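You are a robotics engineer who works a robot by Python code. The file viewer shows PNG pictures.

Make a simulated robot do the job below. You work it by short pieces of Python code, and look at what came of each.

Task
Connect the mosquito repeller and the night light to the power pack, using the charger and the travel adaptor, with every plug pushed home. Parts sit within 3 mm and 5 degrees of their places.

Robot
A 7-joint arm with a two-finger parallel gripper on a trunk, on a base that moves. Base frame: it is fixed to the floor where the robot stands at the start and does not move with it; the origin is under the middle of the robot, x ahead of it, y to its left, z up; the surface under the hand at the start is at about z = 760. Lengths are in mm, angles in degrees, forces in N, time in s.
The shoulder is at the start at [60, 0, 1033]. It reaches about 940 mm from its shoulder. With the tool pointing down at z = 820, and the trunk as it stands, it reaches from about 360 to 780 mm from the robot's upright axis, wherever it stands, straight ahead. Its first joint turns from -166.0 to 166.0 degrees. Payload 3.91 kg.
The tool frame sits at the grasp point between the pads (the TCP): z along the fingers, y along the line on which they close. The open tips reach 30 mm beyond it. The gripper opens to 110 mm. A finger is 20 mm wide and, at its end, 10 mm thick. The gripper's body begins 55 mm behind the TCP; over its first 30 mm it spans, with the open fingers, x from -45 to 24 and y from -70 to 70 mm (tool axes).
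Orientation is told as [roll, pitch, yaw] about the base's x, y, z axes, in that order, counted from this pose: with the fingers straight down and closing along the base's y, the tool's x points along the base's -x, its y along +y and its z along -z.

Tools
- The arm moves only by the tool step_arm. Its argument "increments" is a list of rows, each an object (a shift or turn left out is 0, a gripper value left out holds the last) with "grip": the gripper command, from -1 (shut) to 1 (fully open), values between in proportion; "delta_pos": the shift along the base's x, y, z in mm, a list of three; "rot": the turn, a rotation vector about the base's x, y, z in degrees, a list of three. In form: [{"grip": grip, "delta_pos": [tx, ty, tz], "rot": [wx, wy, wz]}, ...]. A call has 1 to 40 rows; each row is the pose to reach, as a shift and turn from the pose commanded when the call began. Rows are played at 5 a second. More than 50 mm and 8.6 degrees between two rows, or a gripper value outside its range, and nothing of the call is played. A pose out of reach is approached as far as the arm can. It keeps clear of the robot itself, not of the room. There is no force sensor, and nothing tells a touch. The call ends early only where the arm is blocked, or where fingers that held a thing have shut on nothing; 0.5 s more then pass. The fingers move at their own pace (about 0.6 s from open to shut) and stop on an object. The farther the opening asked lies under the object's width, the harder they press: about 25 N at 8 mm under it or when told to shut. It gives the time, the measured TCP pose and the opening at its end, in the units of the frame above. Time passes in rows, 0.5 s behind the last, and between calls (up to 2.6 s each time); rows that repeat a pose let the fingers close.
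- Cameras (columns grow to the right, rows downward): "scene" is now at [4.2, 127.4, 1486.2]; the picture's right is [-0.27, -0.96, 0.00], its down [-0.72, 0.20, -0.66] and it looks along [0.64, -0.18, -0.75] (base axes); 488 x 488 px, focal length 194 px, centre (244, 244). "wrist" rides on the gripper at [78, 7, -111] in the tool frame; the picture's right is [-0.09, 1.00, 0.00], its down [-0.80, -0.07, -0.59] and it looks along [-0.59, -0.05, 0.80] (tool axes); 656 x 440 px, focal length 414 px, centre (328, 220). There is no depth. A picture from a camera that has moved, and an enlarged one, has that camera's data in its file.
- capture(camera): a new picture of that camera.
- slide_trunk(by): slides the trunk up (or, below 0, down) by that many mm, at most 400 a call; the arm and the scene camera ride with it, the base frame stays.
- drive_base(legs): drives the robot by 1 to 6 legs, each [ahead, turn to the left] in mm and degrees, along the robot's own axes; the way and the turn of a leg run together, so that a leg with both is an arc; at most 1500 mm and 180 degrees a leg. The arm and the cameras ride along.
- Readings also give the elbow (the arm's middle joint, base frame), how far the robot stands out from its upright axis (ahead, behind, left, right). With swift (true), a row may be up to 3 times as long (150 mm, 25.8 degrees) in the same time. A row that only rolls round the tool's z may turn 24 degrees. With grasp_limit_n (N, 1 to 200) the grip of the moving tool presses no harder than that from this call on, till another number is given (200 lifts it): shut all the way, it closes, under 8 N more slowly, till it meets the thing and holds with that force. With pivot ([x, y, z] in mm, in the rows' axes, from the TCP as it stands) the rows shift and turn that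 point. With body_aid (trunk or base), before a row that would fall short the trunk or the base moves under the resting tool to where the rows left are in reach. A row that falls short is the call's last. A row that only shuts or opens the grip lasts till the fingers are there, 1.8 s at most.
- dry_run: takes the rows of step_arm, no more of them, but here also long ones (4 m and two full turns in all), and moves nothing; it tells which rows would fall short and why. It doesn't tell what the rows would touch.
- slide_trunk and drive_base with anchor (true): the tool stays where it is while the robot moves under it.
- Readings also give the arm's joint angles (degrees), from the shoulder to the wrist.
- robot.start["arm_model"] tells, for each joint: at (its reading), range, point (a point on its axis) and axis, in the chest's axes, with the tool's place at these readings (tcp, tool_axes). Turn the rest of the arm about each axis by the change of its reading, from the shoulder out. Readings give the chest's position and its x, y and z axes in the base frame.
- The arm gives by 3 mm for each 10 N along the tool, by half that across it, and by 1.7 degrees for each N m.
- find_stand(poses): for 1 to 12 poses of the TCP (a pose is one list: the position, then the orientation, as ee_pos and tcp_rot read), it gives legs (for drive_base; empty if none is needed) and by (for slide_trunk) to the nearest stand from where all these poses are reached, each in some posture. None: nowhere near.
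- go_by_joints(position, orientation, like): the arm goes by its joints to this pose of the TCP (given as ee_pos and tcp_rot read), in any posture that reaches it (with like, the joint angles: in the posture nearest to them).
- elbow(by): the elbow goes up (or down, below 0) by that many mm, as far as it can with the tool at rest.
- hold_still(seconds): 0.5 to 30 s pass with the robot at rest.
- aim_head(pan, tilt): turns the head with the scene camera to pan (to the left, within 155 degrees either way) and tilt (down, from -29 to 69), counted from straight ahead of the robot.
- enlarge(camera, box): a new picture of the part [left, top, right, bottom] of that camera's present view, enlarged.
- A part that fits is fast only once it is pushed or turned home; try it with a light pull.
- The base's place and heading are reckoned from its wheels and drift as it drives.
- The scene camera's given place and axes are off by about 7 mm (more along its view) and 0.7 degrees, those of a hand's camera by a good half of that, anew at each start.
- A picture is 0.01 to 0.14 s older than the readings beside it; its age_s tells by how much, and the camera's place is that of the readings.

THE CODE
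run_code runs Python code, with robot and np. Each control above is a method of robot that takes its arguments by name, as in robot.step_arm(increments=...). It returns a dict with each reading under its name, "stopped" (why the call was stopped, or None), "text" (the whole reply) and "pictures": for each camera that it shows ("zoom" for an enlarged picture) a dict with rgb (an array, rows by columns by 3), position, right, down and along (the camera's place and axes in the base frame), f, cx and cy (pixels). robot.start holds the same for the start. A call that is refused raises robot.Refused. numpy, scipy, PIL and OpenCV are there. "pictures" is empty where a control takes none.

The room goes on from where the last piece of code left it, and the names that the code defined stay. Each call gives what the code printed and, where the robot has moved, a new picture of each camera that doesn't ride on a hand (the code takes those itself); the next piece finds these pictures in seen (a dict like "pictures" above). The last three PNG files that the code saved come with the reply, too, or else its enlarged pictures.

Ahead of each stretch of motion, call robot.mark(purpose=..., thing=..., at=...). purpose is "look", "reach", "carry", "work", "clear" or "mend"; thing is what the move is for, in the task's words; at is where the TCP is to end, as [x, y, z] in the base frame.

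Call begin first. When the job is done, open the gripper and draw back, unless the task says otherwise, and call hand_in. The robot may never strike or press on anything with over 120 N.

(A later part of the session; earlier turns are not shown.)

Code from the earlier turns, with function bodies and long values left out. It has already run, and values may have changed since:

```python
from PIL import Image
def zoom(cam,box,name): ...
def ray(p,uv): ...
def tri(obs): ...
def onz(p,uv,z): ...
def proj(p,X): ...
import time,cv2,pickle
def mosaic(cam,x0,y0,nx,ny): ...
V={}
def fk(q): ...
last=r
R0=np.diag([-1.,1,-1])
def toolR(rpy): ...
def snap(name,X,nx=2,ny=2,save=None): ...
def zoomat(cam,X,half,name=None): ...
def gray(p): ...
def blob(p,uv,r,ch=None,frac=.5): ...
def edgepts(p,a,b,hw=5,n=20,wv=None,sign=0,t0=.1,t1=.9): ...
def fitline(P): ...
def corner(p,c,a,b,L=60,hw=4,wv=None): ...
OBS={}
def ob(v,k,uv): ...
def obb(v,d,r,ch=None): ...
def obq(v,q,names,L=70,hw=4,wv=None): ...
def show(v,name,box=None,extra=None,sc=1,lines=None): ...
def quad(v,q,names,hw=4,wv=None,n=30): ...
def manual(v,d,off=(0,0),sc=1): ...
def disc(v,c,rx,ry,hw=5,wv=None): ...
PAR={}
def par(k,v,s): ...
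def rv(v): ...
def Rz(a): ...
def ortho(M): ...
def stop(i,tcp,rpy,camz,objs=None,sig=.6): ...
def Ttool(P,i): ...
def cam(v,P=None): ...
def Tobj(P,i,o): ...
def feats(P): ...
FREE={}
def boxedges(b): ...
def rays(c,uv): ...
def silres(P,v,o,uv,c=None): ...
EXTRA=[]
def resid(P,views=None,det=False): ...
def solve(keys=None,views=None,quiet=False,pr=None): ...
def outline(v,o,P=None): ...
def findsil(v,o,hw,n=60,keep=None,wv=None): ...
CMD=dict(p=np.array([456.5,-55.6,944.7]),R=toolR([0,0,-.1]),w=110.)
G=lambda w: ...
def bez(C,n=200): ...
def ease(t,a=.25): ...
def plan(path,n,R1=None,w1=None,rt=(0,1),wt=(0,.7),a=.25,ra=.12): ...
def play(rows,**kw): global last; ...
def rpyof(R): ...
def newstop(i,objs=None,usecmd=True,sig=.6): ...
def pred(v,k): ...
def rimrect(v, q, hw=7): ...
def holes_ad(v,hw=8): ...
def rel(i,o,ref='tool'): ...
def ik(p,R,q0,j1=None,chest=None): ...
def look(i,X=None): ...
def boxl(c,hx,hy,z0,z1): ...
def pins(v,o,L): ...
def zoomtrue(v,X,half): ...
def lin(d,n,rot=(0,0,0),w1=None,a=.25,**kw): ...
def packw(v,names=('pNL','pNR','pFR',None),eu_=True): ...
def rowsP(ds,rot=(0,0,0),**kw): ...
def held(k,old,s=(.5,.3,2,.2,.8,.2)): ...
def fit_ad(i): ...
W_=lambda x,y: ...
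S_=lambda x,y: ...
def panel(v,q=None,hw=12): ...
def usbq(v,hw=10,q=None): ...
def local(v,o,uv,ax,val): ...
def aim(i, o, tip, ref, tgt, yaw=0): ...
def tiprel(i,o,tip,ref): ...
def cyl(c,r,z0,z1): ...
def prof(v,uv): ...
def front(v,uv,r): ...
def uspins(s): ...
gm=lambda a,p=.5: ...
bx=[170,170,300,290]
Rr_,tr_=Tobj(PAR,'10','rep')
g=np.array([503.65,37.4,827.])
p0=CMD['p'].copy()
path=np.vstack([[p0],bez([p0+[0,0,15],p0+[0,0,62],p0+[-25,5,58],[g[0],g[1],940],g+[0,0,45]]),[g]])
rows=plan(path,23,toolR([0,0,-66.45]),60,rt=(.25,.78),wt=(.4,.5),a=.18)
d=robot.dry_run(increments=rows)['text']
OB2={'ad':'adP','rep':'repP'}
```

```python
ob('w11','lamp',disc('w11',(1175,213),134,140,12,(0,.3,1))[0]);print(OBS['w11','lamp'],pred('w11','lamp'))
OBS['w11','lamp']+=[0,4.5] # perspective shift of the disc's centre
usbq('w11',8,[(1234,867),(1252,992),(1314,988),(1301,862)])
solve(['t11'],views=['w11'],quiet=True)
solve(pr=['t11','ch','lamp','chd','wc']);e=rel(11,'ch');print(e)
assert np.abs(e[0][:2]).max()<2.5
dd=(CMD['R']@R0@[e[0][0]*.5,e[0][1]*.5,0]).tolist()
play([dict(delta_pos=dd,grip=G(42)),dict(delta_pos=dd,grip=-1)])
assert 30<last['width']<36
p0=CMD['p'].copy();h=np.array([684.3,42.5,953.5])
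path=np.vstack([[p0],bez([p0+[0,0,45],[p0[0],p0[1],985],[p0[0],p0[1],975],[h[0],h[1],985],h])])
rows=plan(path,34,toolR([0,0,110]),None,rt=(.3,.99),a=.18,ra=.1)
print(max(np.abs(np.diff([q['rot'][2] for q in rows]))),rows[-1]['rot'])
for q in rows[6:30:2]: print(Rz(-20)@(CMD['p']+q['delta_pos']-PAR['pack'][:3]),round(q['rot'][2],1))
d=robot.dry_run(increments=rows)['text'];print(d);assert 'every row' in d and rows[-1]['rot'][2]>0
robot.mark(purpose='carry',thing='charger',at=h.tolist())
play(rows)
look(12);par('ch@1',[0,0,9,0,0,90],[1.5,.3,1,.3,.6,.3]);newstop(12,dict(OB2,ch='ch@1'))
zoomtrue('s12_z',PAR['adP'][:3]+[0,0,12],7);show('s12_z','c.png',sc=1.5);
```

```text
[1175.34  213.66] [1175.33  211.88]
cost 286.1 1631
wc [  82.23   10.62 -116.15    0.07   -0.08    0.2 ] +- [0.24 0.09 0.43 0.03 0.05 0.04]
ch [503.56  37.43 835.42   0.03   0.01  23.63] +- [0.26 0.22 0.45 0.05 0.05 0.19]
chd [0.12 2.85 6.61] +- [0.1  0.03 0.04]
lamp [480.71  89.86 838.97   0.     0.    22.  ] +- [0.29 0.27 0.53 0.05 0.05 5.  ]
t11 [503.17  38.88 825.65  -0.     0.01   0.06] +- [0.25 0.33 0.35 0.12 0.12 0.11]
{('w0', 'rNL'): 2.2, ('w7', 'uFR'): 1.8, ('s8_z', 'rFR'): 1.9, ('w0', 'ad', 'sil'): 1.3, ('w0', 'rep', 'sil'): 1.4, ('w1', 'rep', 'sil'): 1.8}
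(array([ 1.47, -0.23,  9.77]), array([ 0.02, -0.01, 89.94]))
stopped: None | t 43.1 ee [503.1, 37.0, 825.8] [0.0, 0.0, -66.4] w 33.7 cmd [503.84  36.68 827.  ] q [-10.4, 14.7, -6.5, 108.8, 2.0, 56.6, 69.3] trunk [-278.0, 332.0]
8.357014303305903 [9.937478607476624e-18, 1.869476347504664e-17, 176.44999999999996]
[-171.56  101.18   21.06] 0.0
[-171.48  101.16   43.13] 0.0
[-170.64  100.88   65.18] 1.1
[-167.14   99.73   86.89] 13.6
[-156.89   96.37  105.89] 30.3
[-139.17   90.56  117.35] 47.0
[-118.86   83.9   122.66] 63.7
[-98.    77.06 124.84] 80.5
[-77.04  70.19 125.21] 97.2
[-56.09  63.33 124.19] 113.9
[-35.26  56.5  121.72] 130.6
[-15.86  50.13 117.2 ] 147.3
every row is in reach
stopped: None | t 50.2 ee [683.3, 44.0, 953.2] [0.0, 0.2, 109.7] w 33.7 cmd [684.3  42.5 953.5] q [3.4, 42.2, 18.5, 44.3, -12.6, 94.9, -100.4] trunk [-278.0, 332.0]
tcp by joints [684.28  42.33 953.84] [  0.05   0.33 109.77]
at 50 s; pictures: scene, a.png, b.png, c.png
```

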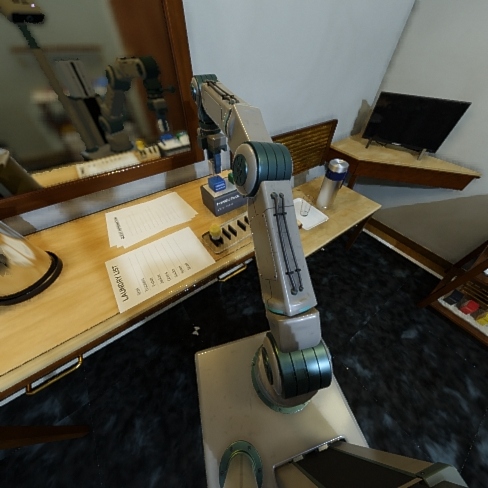

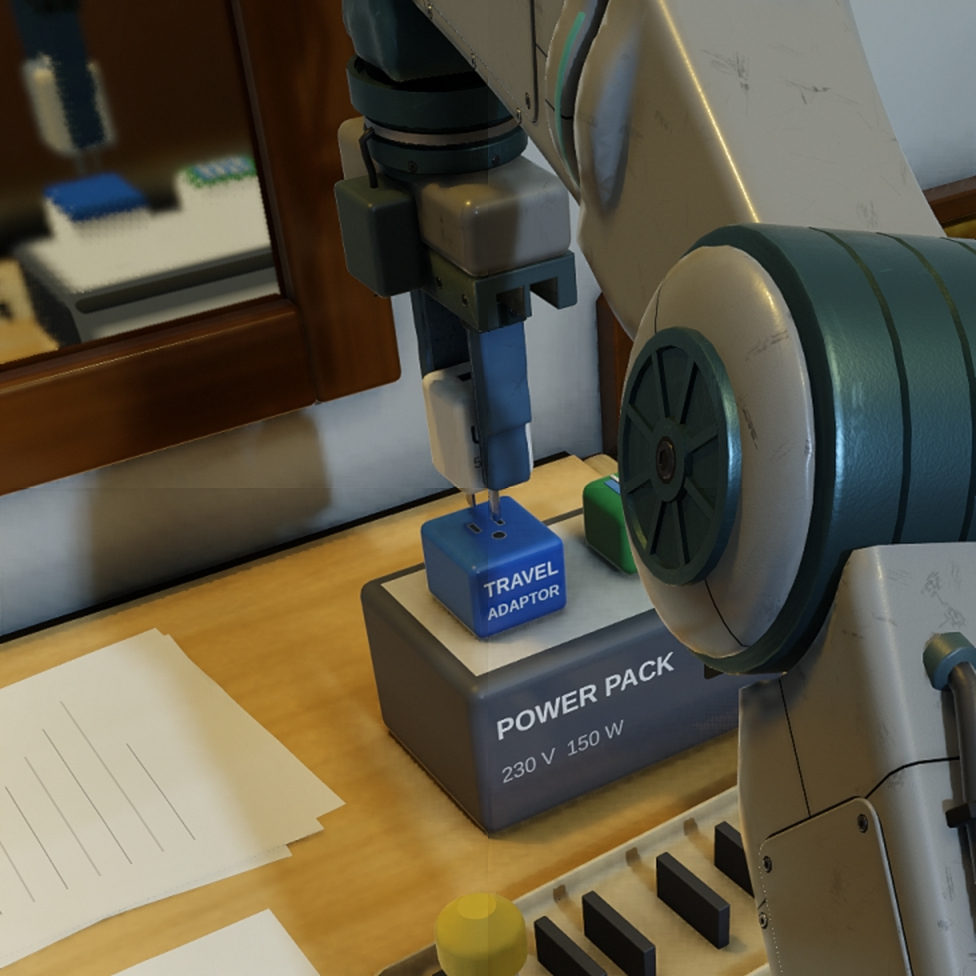

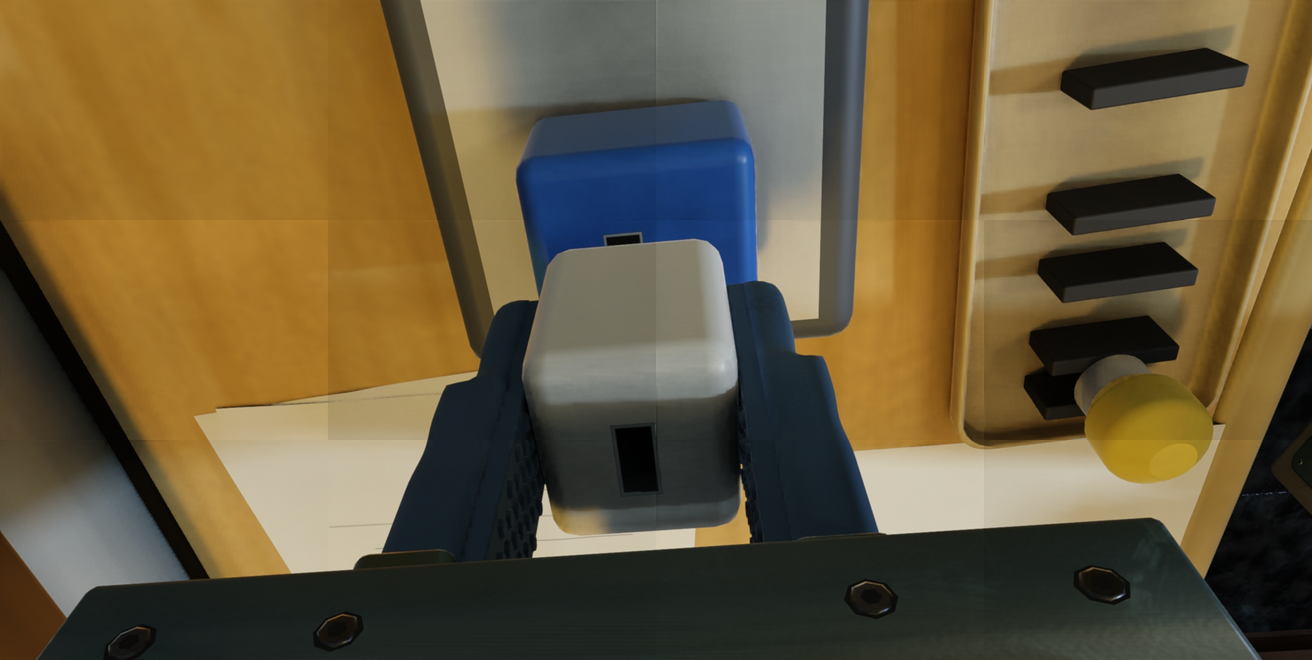

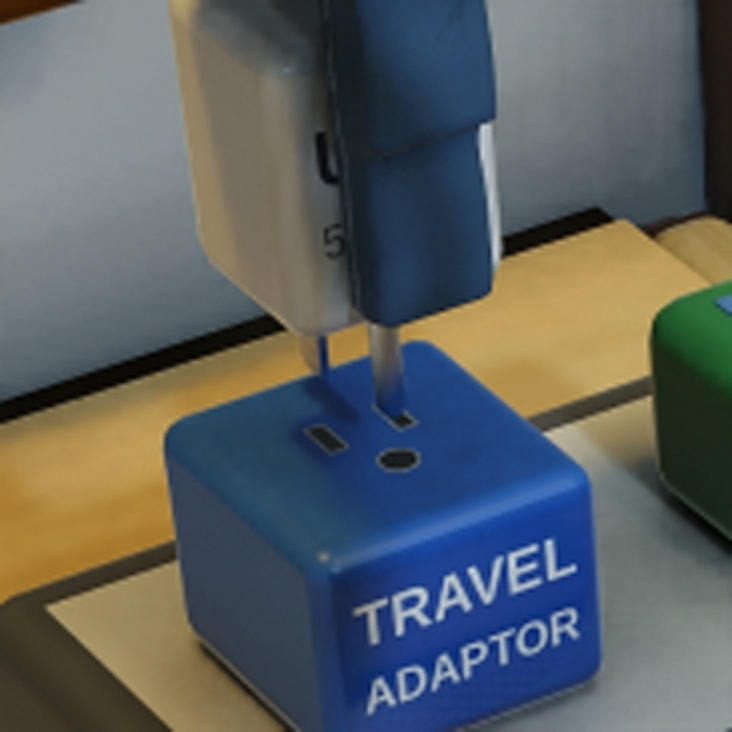

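```python
def slotcorners(v,k):
    c=cam(v);R,t=Tobj(PAR,v[1:],'ad');x=feats(PAR)[k][1];q=proj(c,(x+np.array([[3.6,1.3,0],[3.6,-1.3,0],[-3.6,-1.3,0],[-3.6,1.3,0]]))@R.T+t)
    e1,e2=q[1]-q[0],q[2]-q[1]
    if e1[0]*e2[1]-e1[1]*e2[0]>0: q=q[::-1]
    ce,q=rimrect(v,q,6);ce,q=rimrect(v,q,2);return np.array([local(v,'ad',u,2,0) for u in q])
sc=slotcorners('w6','adL');print(sc)
top=sc[sc[:,1]>6.35];top=top[np.argsort(top[:,0])]
for k,x in zip(('slA','slB'),top): FREE[k]='ad';par('pt'+k,x,.03)
w=V['w12'];print(pred('w12','slA'),pred('w12','slB'))
lt=fitline(edgepts(w,(1277,470),(1214,474),3,12,(1,.3,0),-1));la=fitline(edgepts(w,(1214,476),(1216,490),3,6,(1,.3,0),-1,.2,.8));lb=fitline(edgepts(w,(1279,486),(1278,472),3,6,(1,.3,0),-1,.2,.8))
show('w12','c.png',[1190,450,1310,510],sc=8,extra=[(lambda x:x[:2]/x[2])(np.cross(lt,l)) for l in(la,lb)])
ob('w12','pNL',corner(w,(1637,639),(1652,10),(1584,642),600,5))
ob('w12','lamp',(2347,923))
usbq('w12',8,[(1232,856),(1250,984),(1313,980),(1300,852)])
obb('s12',{k:pred('s12',k) for k in('adG','adR')},8,2)
manual('s12_z',dict(adG=(399,459),adR=(326,439),pFL=(46,604)),(0,0),1.5)
solve(['t12','z12','ch@1'],views=['w12','s12','s12_z'],quiet=True)
findsil('w12','ad',8,100,keep=lambda q:q[1]<540)
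findsil('w12','ch',8,100,keep=lambda q:q[1]<740 or q[1]>1030,wv=(1,0,0));findsil('w11','ch',8,100,keep=lambda q:q[1]<560,wv=(0,0,1))
solve(['t12','z12','ch@1'],views=['w12','s12','s12_z'])
print(rel(12,'ch','ad'),'tip',tiprel(12,'ch',[0,0,-66],'ad'))
bx=[180,190,310,330]
Image.fromarray(gm(np.hstack([show('s12_z',None,bx,sc=5),show('s12_z',None,bx,sc=5,lines=pins('s12_z','ch',uspins(1)))]),.7)).save('a.png')
show('w12','b.png',[950,150,1750,1100],lines=[outline('w12','ad'),outline('w12','ch')],extra=[pred('w12','slA'),pred('w12','slB')]);print(pred('w12','slA'),pred('w12','slB'))
```

```text
[[-7.83  7.66  0.  ]
 [-7.83  4.99  0.  ]
 [-0.17  4.98  0.  ]
 [-0.16  7.65  0.  ]]
[1211.49  471.18] [1278.41  465.11]
cost 48.5 164
t12 [683.51  43.01 953.7   -0.12  -0.22   0.05] +- [0.11 0.18 0.27 0.11 0.07 0.05]
z12 [1287.] +- [0.06]
ch@1 [-0.42 -0.05 10.94  0.22 -0.25 89.93] +- [0.16 0.03 0.2  0.14 0.15 0.19]
{('w12', 'pNL'): 2.7, ('s12_z', 'pFL'): 5.3}
(array([ 0.15, -0.41, 74.46]), array([ 0.2 , -0.1 , -0.38])) tip [ 0.27 -0.18  8.46]
[1210.64  472.61] [1277.41  466.68]
at 50 s; pictures: c.png, a.png, b.png
```

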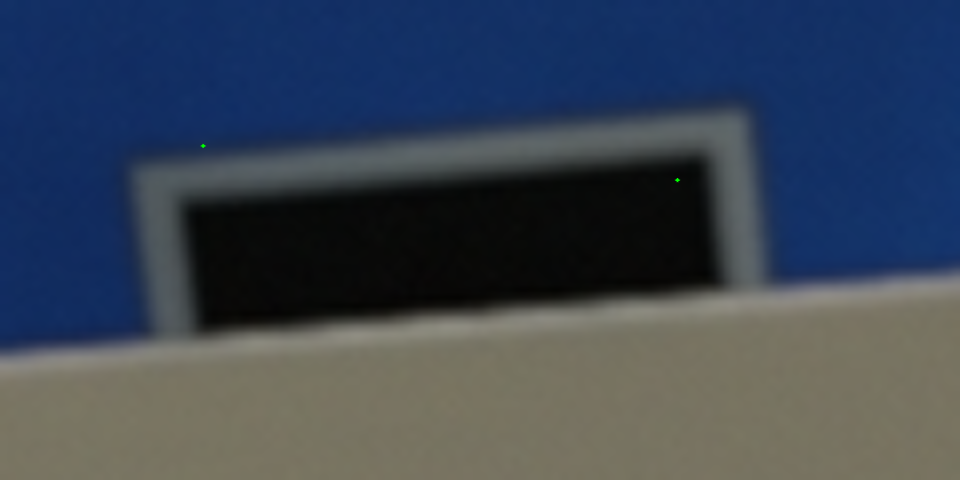

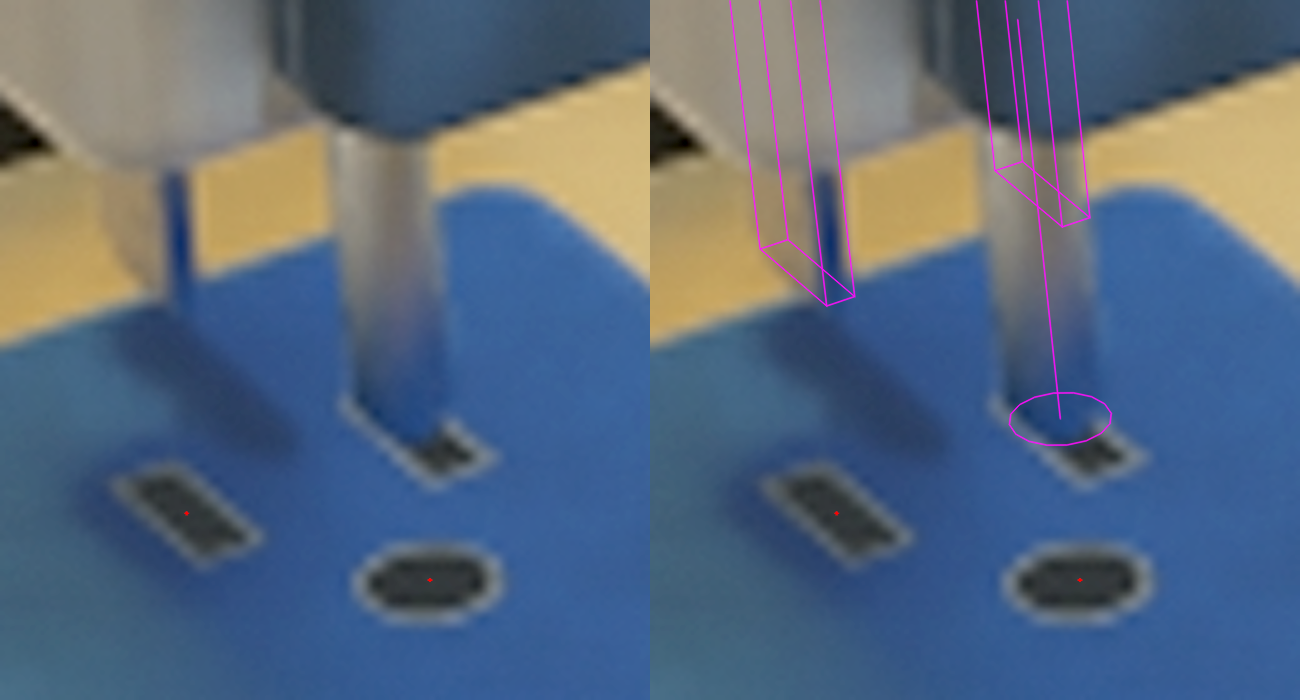

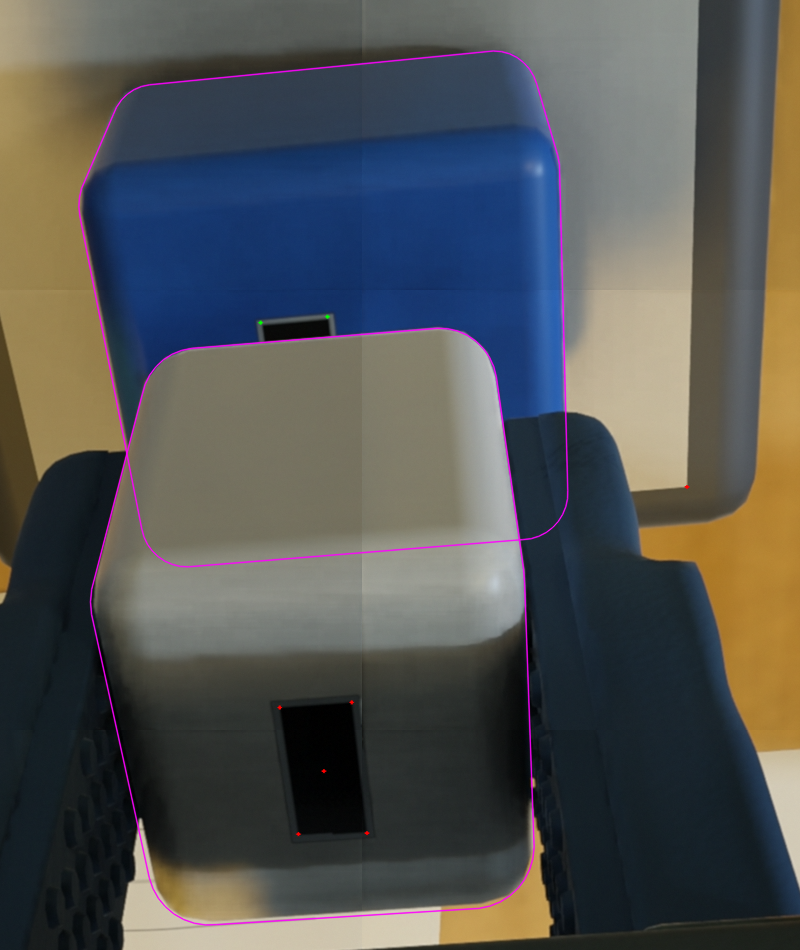

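```python
manual('w12',dict(slA=(183,202),slB=(707,155)),(1190,450),8);OBS.pop(('s12_z','pFL'))
solve(['t12','z12','ch@1'],views=['w12','s12','s12_z']);e=tiprel(12,'ch',[0,0,-66],'ad');print(rel(12,'ch','ad'),e)
assert np.abs(e[:2]).max()<.8
robot.mark(purpose='work',thing='charger',at=[684.2,42.6,925.5])
play(rowsP([[0,.15,z] for z in (-2,-5,-7.5,-10,-12.5,-15,-18)],[0,0,.2]))
assert last['ee_pos'][2]-CMD['p'][2]<3 and not last['stopped']
lin([0,0,917.5-CMD['p'][2]],7)
if last['ee_pos'][2]<927 and not last['stopped']:
    lin([0,0,928-CMD['p'][2]],5)
look(13);held('ch@2','ch@1');newstop(13,dict(OB2,ch='ch@2'),False)
zoomtrue('s13_z',PAR['adP'][:3]+[0,0,0],11);show('s13_z','c.png',sc=1.5);
```

```text
cost 42.4 166
t12 [683.78  42.79 953.32   0.02  -0.09   0.07] +- [0.08 0.15 0.23 0.09 0.07 0.05]
z12 [1287.06] +- [0.06]
ch@1 [-0.42 -0.05 10.94  0.22 -0.25 89.93] +- [0.16 0.03 0.2  0.14 0.15 0.19]
{('w12', 'pNL'): 1.8, ('w12', 'slA'): 2.1, ('w12', 'ad', 'sil'): 0.8}
(array([-0.03, -0.08, 74.08]), array([ 0.03, -0.17, -0.35])) [ 0.16 -0.04  8.08]
stopped: None | t 51.8 ee [683.0, 42.7, 937.5] [-0.3, 0.2, 110.3] w 33.7 cmd [684.25  42.64 935.5 ] q [4.1, 41.2, 18.7, 48.9, -12.4, 91.1, -100.4] trunk [-278.0, 332.0]
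stopped: None | t 53.4 ee [683.8, 43.8, 924.8] [-0.4, 0.5, 110.1] w 33.7 cmd [684.25  42.64 917.5 ] q [4.4, 41.0, 18.7, 51.3, -12.4, 88.9, -100.2] trunk [-278.0, 332.0]
stopped: None | t 54.8 ee [685.2, 43.8, 924.7] [0.2, 0.1, 110.4] w 33.7 cmd [684.25  42.64 928.  ] q [4.3, 41.4, 18.6, 50.4, -12.4, 89.9, -100.3] trunk [-278.0, 332.0]
tcp by joints [684.91  42.44 925.34] [  0.23   0.25 110.15]
at 55 s; pictures: scene, a.png, b.png, c.png
```

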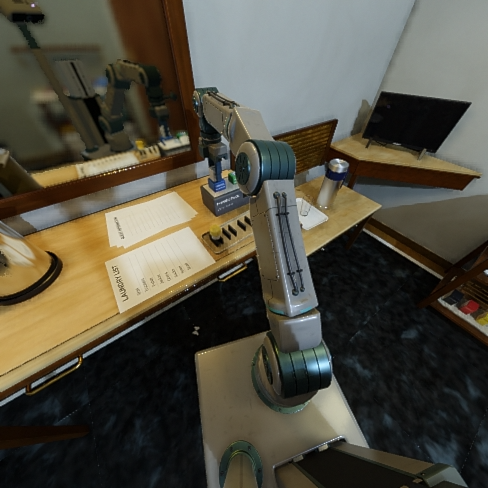

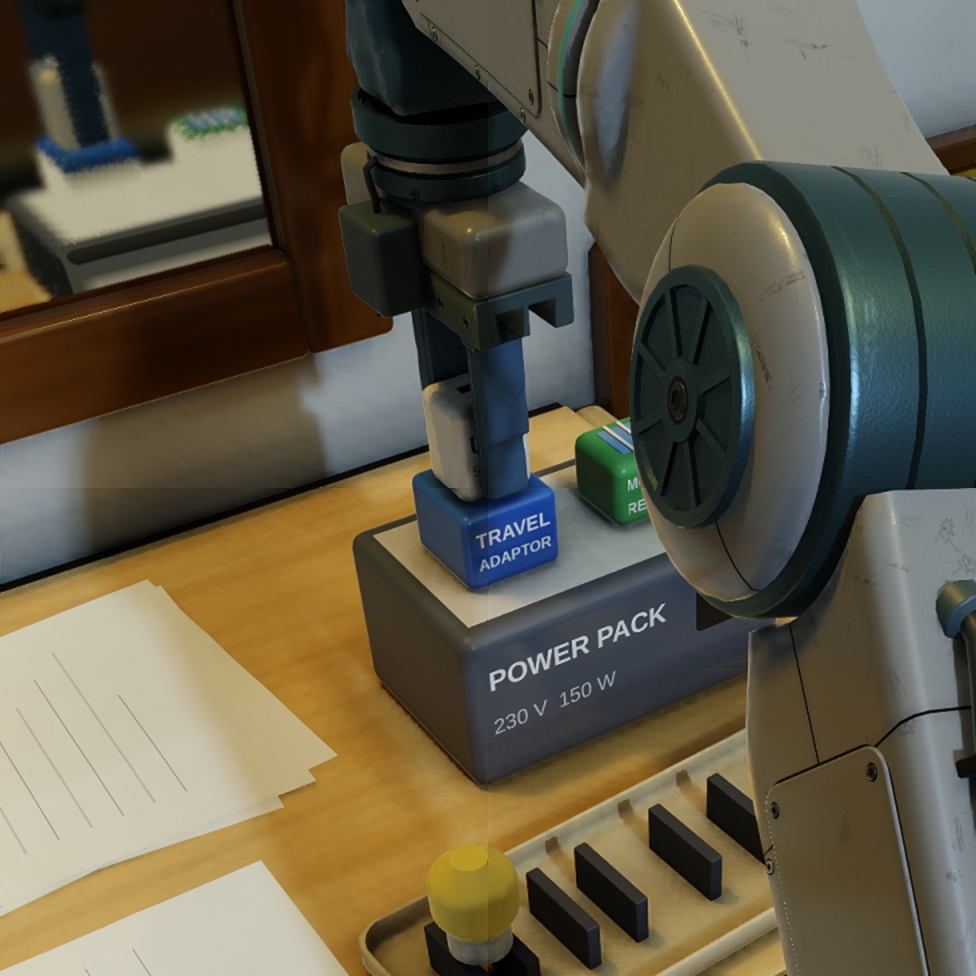

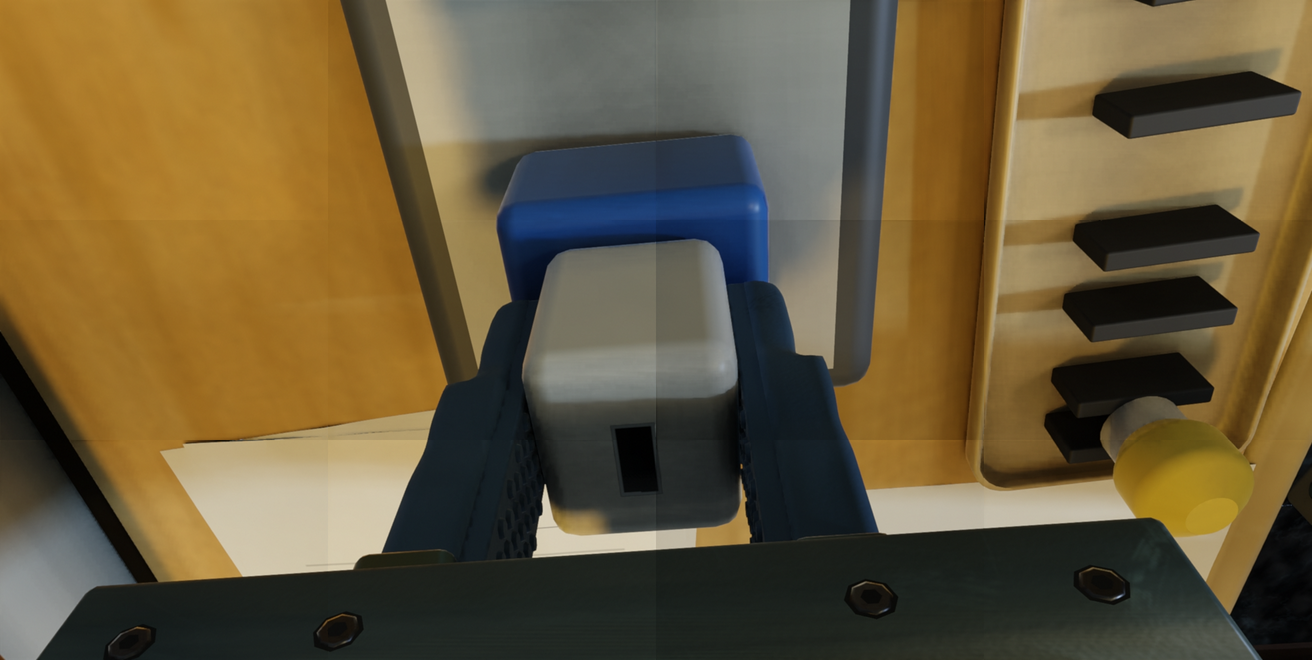

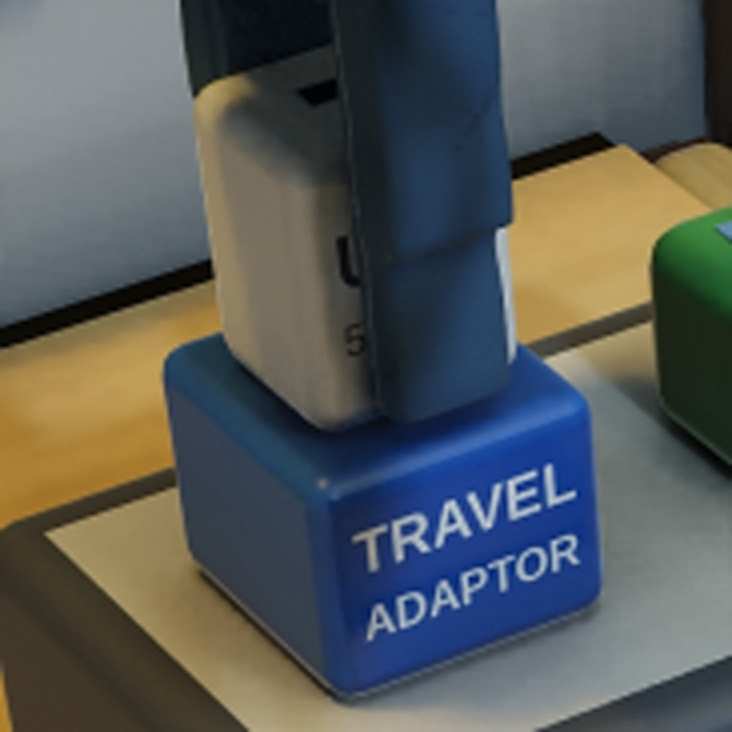

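```python
usbq('w13',6);solve(['ch@2'],views=['w13'],quiet=True);findsil('w13','ad',10,100,keep=lambda q:q[1]<540)
findsil('w13','ch',8,100,keep=lambda q:q[1]<740 or q[1]>1030,wv=(1,0,0));ob('w13','lamp',(2425,1032))
solve(['t13','ch@2'],views=['w13']);e=rel(13,'ch','ad');print(e)
assert e[0][2]<47.3
_,tc=Tobj(PAR,'13','ch');par('chP',list(tc)+[0,0,200],[.3,.3,.5,.1,.1,.15]);OB3=dict(OB2,ch='chP')
robot.mark(purpose='clear',thing='charger',at=[684,43,975])
play([dict(delta_pos=[0,0,-2],grip=G(62)),dict(delta_pos=[0,0,-2],grip=G(62))])
assert last['width']>56
g=np.array([480.9,89.5,833.]);p0=CMD['p'].copy()
path=np.vstack([[p0],bez([p0+[0,0,22],p0+[0,0,70],p0+[-25,5,62],[g[0],g[1],960],g+[0,0,42]]),[g]])
rows=plan(path,19,toolR([0,0,113.55]),None,rt=(.25,.78),a=.2)
for q in rows: print(Rz(-20)@(CMD['p']+q['delta_pos']-PAR['pack'][:3]),round(q['rot'][2],1))
d=robot.dry_run(increments=rows)['text'];print(d);assert 'every row' in d
robot.mark(purpose='reach',thing='night light',at=g.tolist())
play(rows)
look(14);newstop(14,OB3)
```

```text
cost 54.0 140
t13 [684.43  43.34 924.23  -0.03   0.09  -0.07] +- [0.09 0.15 0.31 0.11 0.08 0.05]
ch@2 [-0.74 -0.01 11.37  0.21 -0.55 89.95] +- [0.16 0.03 0.2  0.12 0.15 0.16]
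{('w13', 'uNR'): 2.1, ('w13', 'ad', 'sil'): 1.5}
(array([-0.87, -0.01, 45.42]), array([-0.38, -0.54,  0.12]))
stopped: None | t 55.3 ee [683.5, 42.3, 925.4] [0.2, 0.1, 110.4] w 61.8 cmd [684.25  42.64 926.  ] q [4.3, 41.3, 18.7, 50.5, -12.3, 89.9, -100.3] trunk [-278.0, 332.0]
[ 0.01 45.08 79.51] 0.0
[ 0.01 45.08 88.25] 0.0
[ -0.07  45.13 102.81] 0.0
[ -5.22  48.37 121.7 ] 0.0
[-22.23  59.27 129.46] 0.0
[-40.79  71.24 128.73] 0.2
[-59.11  83.11 125.03] 0.6
[-77.11  94.79 119.6 ] 1.0
[-94.76 106.27 112.77] 1.4
[-111.99  117.49  104.57] 1.8
[-128.62  128.34   94.79] 2.1
[-144.34  138.59   83.08] 2.5
[-158.47  147.82   68.79] 2.9
[-169.53  155.05   51.12] 3.2
[-174.88  158.55   30.08] 3.4
[-175.05  158.66    9.81] 3.4
[-175.05  158.66   -4.75] 3.4
[-175.05  158.66  -13.49] 3.4
[-175.05  158.66  -16.41] 3.4
every row is in reach
stopped: None | t 59.6 ee [480.5, 89.5, 831.8] [0.0, 0.2, 113.5] w 61.8 cmd [480.9  89.5 833. ] q [7.2, 12.8, 22.1, 111.3, -6.0, 57.0, -95.8] trunk [-278.0, 332.0]
tcp by joints [480.34  88.75 833.91] [  0.05   0.28 113.33]
at 60 s; pictures: scene, a.png, b.png
```

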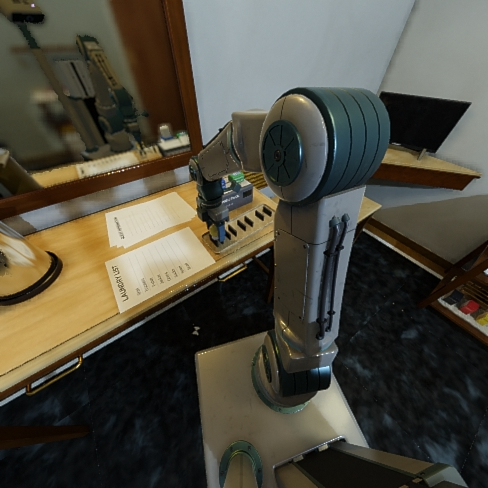

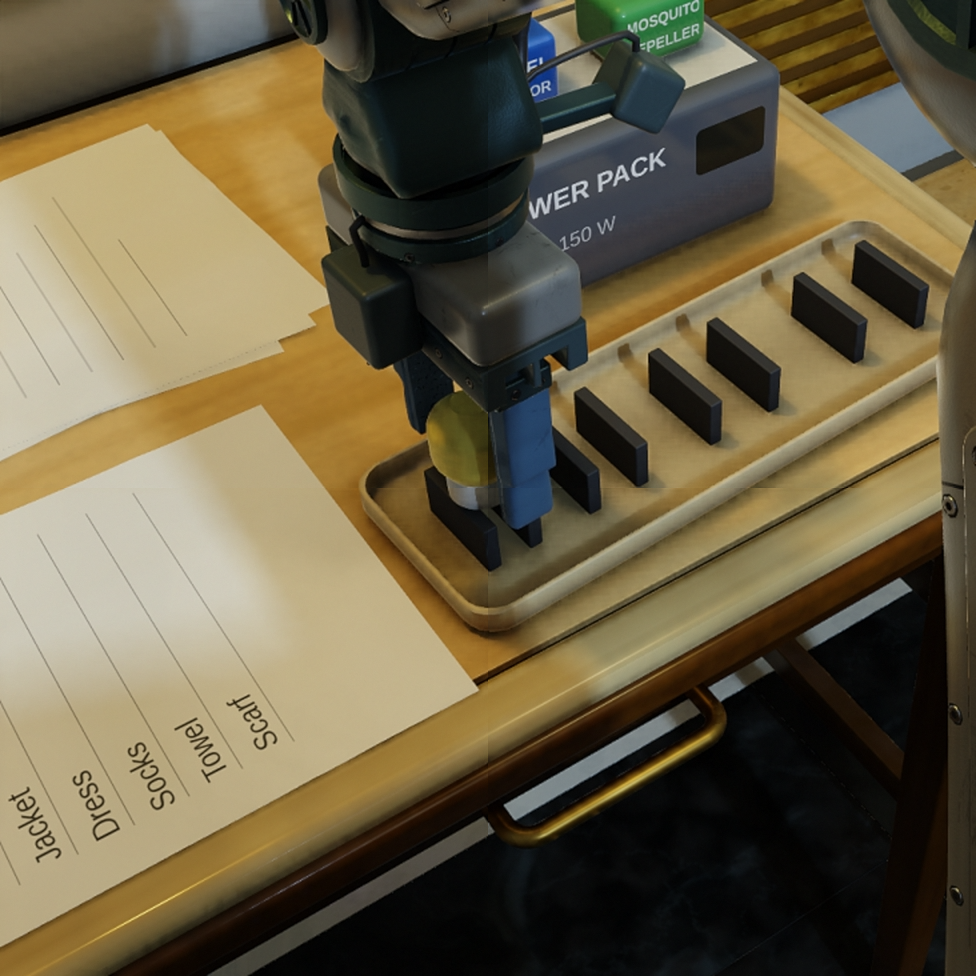

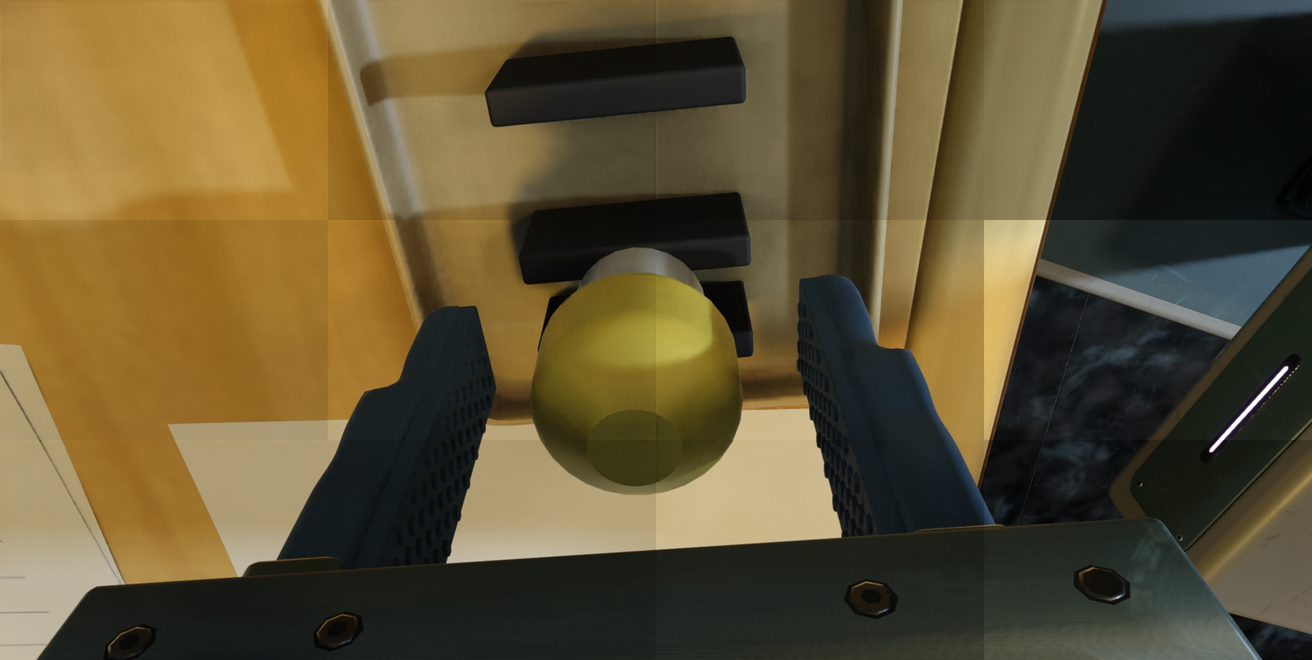

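```python
par('lampc',[8,19,-10.5,19,-25,14,-50],[1,1,2,1,3,1,.4]);par('lamp',list(PAR['lamp'][:3])+[0,0,23.55],[2,2,2,.05,.05,.1])
def circ(P): c=P['lampc'];return [(c[0],0),(c[1],c[2]),(c[3],c[4]),(c[5],c[6])]
CIR={}
def cpts(v,j,a,P=None):
    P=P or PAR;R,t=Tobj(P,v[1:].split('_')[0],'lamp');r,z=circ(P)[j]
    return proj(cam(v,P),np.c_[r*np.cos(a),r*np.sin(a),np.full(len(a),z)]@R.T+t)
def findlamp(v,hw,keep=None,js=(0,1,2,3)):
    A=np.linspace(0,2*np.pi,60,endpoint=False);allp=np.vstack([cpts(v,j,A) for j in(0,1,2)]).astype(np.float32);hull=cv2.convexHull(allp);H,W=V[v]['rgb'].shape[:2]
    for j in js:
        out=[];Q=cpts(v,j,A);Q2=cpts(v,j,A+.01);ce=Q.mean(0)
        for q,q2 in zip(Q,Q2):
            dist=cv2.pointPolygonTest(hull,(float(q[0]),float(q[1])),True)
            if j in(1,2) and dist>.3: continue
            if j==3 and (dist>-hw-3 or (q-ce)@(ce-allp.mean(0))<0): continue
            if j==0 and dist<hw+3: continue
            if not(hw+4<q[0]<W-hw-4 and hw+4<q[1]<H-hw-4) or (keep and not keep(q)): continue
            t=(q2-q)/np.linalg.norm(q2-q);out.append(edgepts(V[v],q-t,q+t,hw,1,None,0,.5,.5)[0])
        if out: CIR[v,j]=np.array(out)
ACT=[None]
def cres(P,det=False):
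    out={}
    for (v,j),uv in CIR.items():
        if ACT[0] and v not in ACT[0]: continue
        c=cam(v,P);R,t=Tobj(P,v[1:].split('_')[0],'lamp');r,z=circ(P)[j];O=R.T@(c['position']-t);D=rays(c,uv)@R
        X=O+D*((z-O[2])/D[:,2])[:,None];out[v,j]=(np.hypot(X[:,0],X[:,1])-r)/(.25 if v[0]=='w' else .6)
    return out if det else np.concatenate(list(out.values())+[np.zeros(1)])
EXTRA[:]=[cres]
ob('w14','lamp',(1270,897));solve(['t14'],views=['w14'],quiet=True)
vs=['w0','w1','w11','w14','s1'];ACT[0]=vs
for k in (1,.5):
    for v,hw in zip(vs,(6,12,16,16,4)): findlamp(v,hw*k)
    solve(['lamp','lampc','t14'],views=vs,quiet=k==1)
print({k:round(float(np.median(np.abs(r))),2) for k,r in cres(PAR,True).items()})
print(rel(14,'lamp'))
A=np.linspace(0,2*np.pi,61)
Image.fromarray(np.hstack([show('w14',None,[1020,460,1530,1020],sc=1.5),show('w14',None,[1020,460,1530,1020],sc=1.5,lines=[cpts('w14',j,A) for j in range(4)],extra=np.vstack([CIR['w14',j] for j in range(4)]))])).save('a.png')
```

```text
cost 284.8 1289
lamp [480.75  89.81 839.04   0.02   0.01  23.55] +- [0.02 0.02 0.05 0.04 0.04 0.1 ]
lampc [  7.98  18.49 -10.44  18.97 -27.7   14.07 -50.  ] +- [0.02 0.04 0.1  0.05 0.13 0.07 0.17]
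t14 [480.6   88.93 832.66  -0.08  -0.04  -0.  ] +- [0.05 0.12 0.17 0.09 0.09 0.12]
{('w0', 'rNL'): 2.2, ('w0', 'ad', 'sil'): 1.3, ('w0', 'rep', 'sil'): 1.4, ('w1', 'rep', 'sil'): 1.8}
{('w0', 0): 0.25, ('w0', 1): 0.61, ('w0', 2): 0.76, ('w0', 3): 0.1, ('w1', 0): 0.25, ('w1', 1): 0.54, ('w1', 2): 0.36, ('w1', 3): 0.13, ('w11', 0): 0.12, ('w11', 1): 0.29, ('w14', 0): 0.06, ('w14', 1): 0.66, ('w14', 2): 0.32, ('w14', 3): 0.13, ('s1', 0): 0.31, ('s1', 1): 0.44, ('s1', 2): 0.24, ('s1', 3): 0.27, ('w11', 2): 0.55}
(array([ 0.71, -0.48,  6.38]), array([ -0.  ,  -0.34, -89.89]))
at 60 s; pictures: a.png
```

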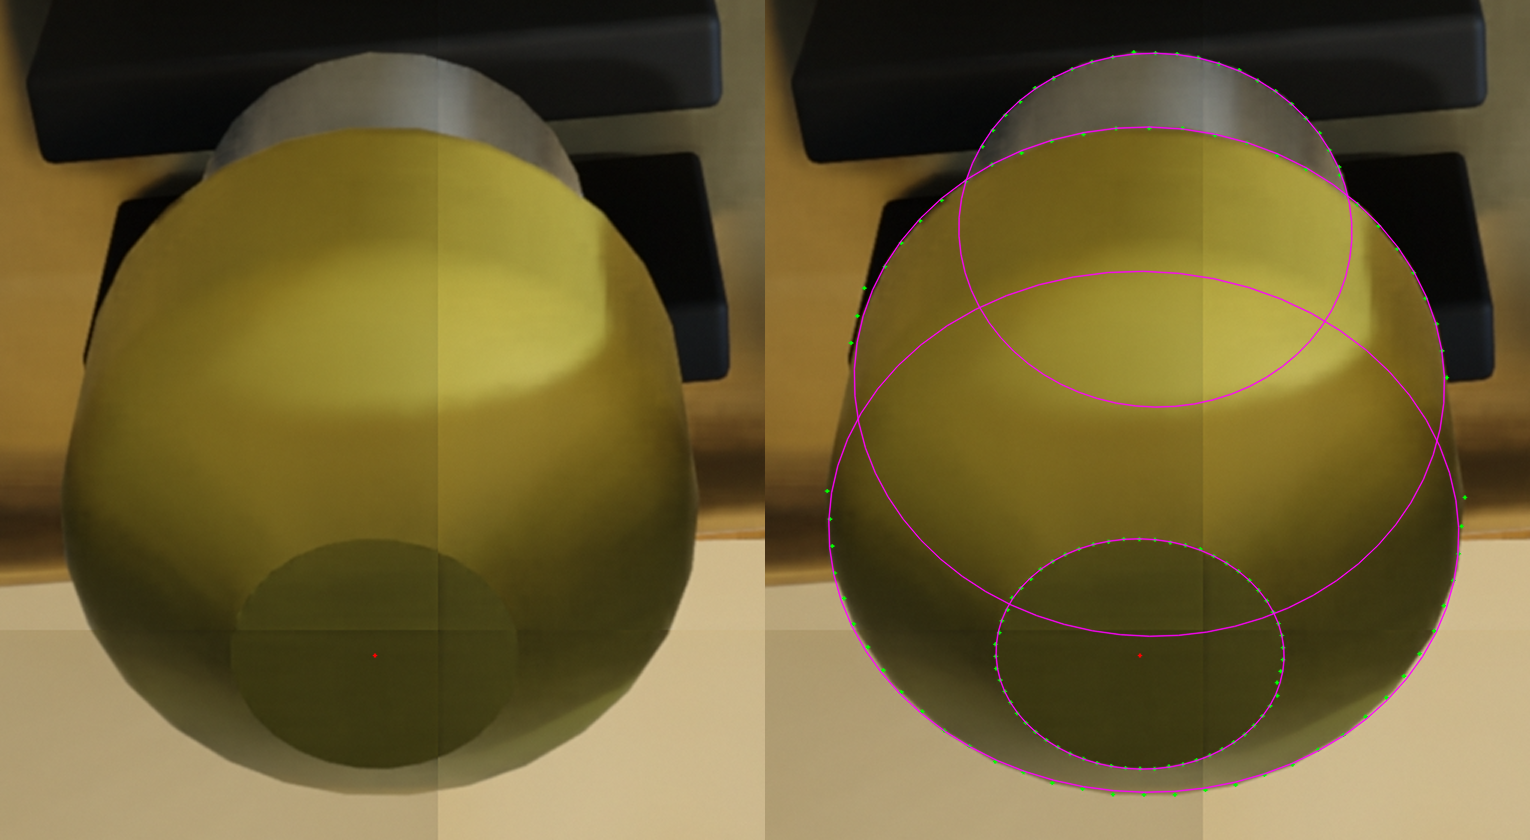

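```python
play([dict(grip=-1)])
assert 34<last['width']<41
h=np.array([684.4,42.2,1002.5])
robot.mark(purpose='carry',thing='night light',at=h.tolist())
last=robot.slide_trunk(by=60);CMD['p']=CMD['p']+[0,0,60];print(last['ee_pos'],last['width'],last['stopped'])
p0=CMD['p'].copy()
rows=plan(bez([p0,[p0[0],p0[1],1000],[h[0]-10,h[1]+2,1040],h]),15,toolR([0,0,110]),None,rt=(.1,.8),a=.3)
for q in rows: print(Rz(-20)@(CMD['p']+q['delta_pos']-PAR['chP'][:3]))
d=robot.dry_run(increments=rows)['text'];print(d);assert 'every row' in d
play(rows)
look(15);par('lamp@1',[.5,0,6.4,0,0,-90],[1.5,.3,.7,.3,2,.3]);newstop(15,dict(OB3,lamp='lamp@1'))
zoomtrue('s15_z',PAR['chP'][:3]+[0,0,12],6);show('s15_z','c.png',sc=1.5);
```

```text
stopped: None | t 60.8 ee [480.4, 89.7, 831.7] [-0.1, 0.2, 113.5] w 36.1 cmd [480.9  89.5 833. ] q [7.2, 12.8, 22.1, 111.3, -6.0, 56.9, -95.8] trunk [-278.0, 332.0]
[479.4, 89.1, 892.0] 36.1 None
[-175.51  113.68  -39.72]
[-174.89  113.27  -31.09]
[-172.21  111.52  -17.03]
[-165.24  106.97    1.34]
[-152.39   98.57   21.34]
[-136.     87.86   38.37]
[-117.6    75.84   52.21]
[-97.92  63.    63.27]
[-77.37  49.58  71.79]
[-56.19  35.77  77.73]
[-35.16  22.08  80.55]
[-18.26  11.09  79.6 ]
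[-6.74  3.64 75.34]
[-1.44  0.24 69.55]
[-0.5  -0.34 66.89]
every row is in reach
stopped: None | t 65.5 ee [684.8, 41.8, 1002.4] [0.1, 0.0, 110.5] w 36.1 cmd [ 684.4   42.2 1002.5] q [4.7, 42.0, 20.5, 46.7, -13.7, 93.3, -100.3] trunk [-338.0, 272.0]
tcp by joints [ 684.36   41.56 1002.54] [  0.3    0.1  110.16]
at 66 s; pictures: scene, a.png, b.png, c.png
```

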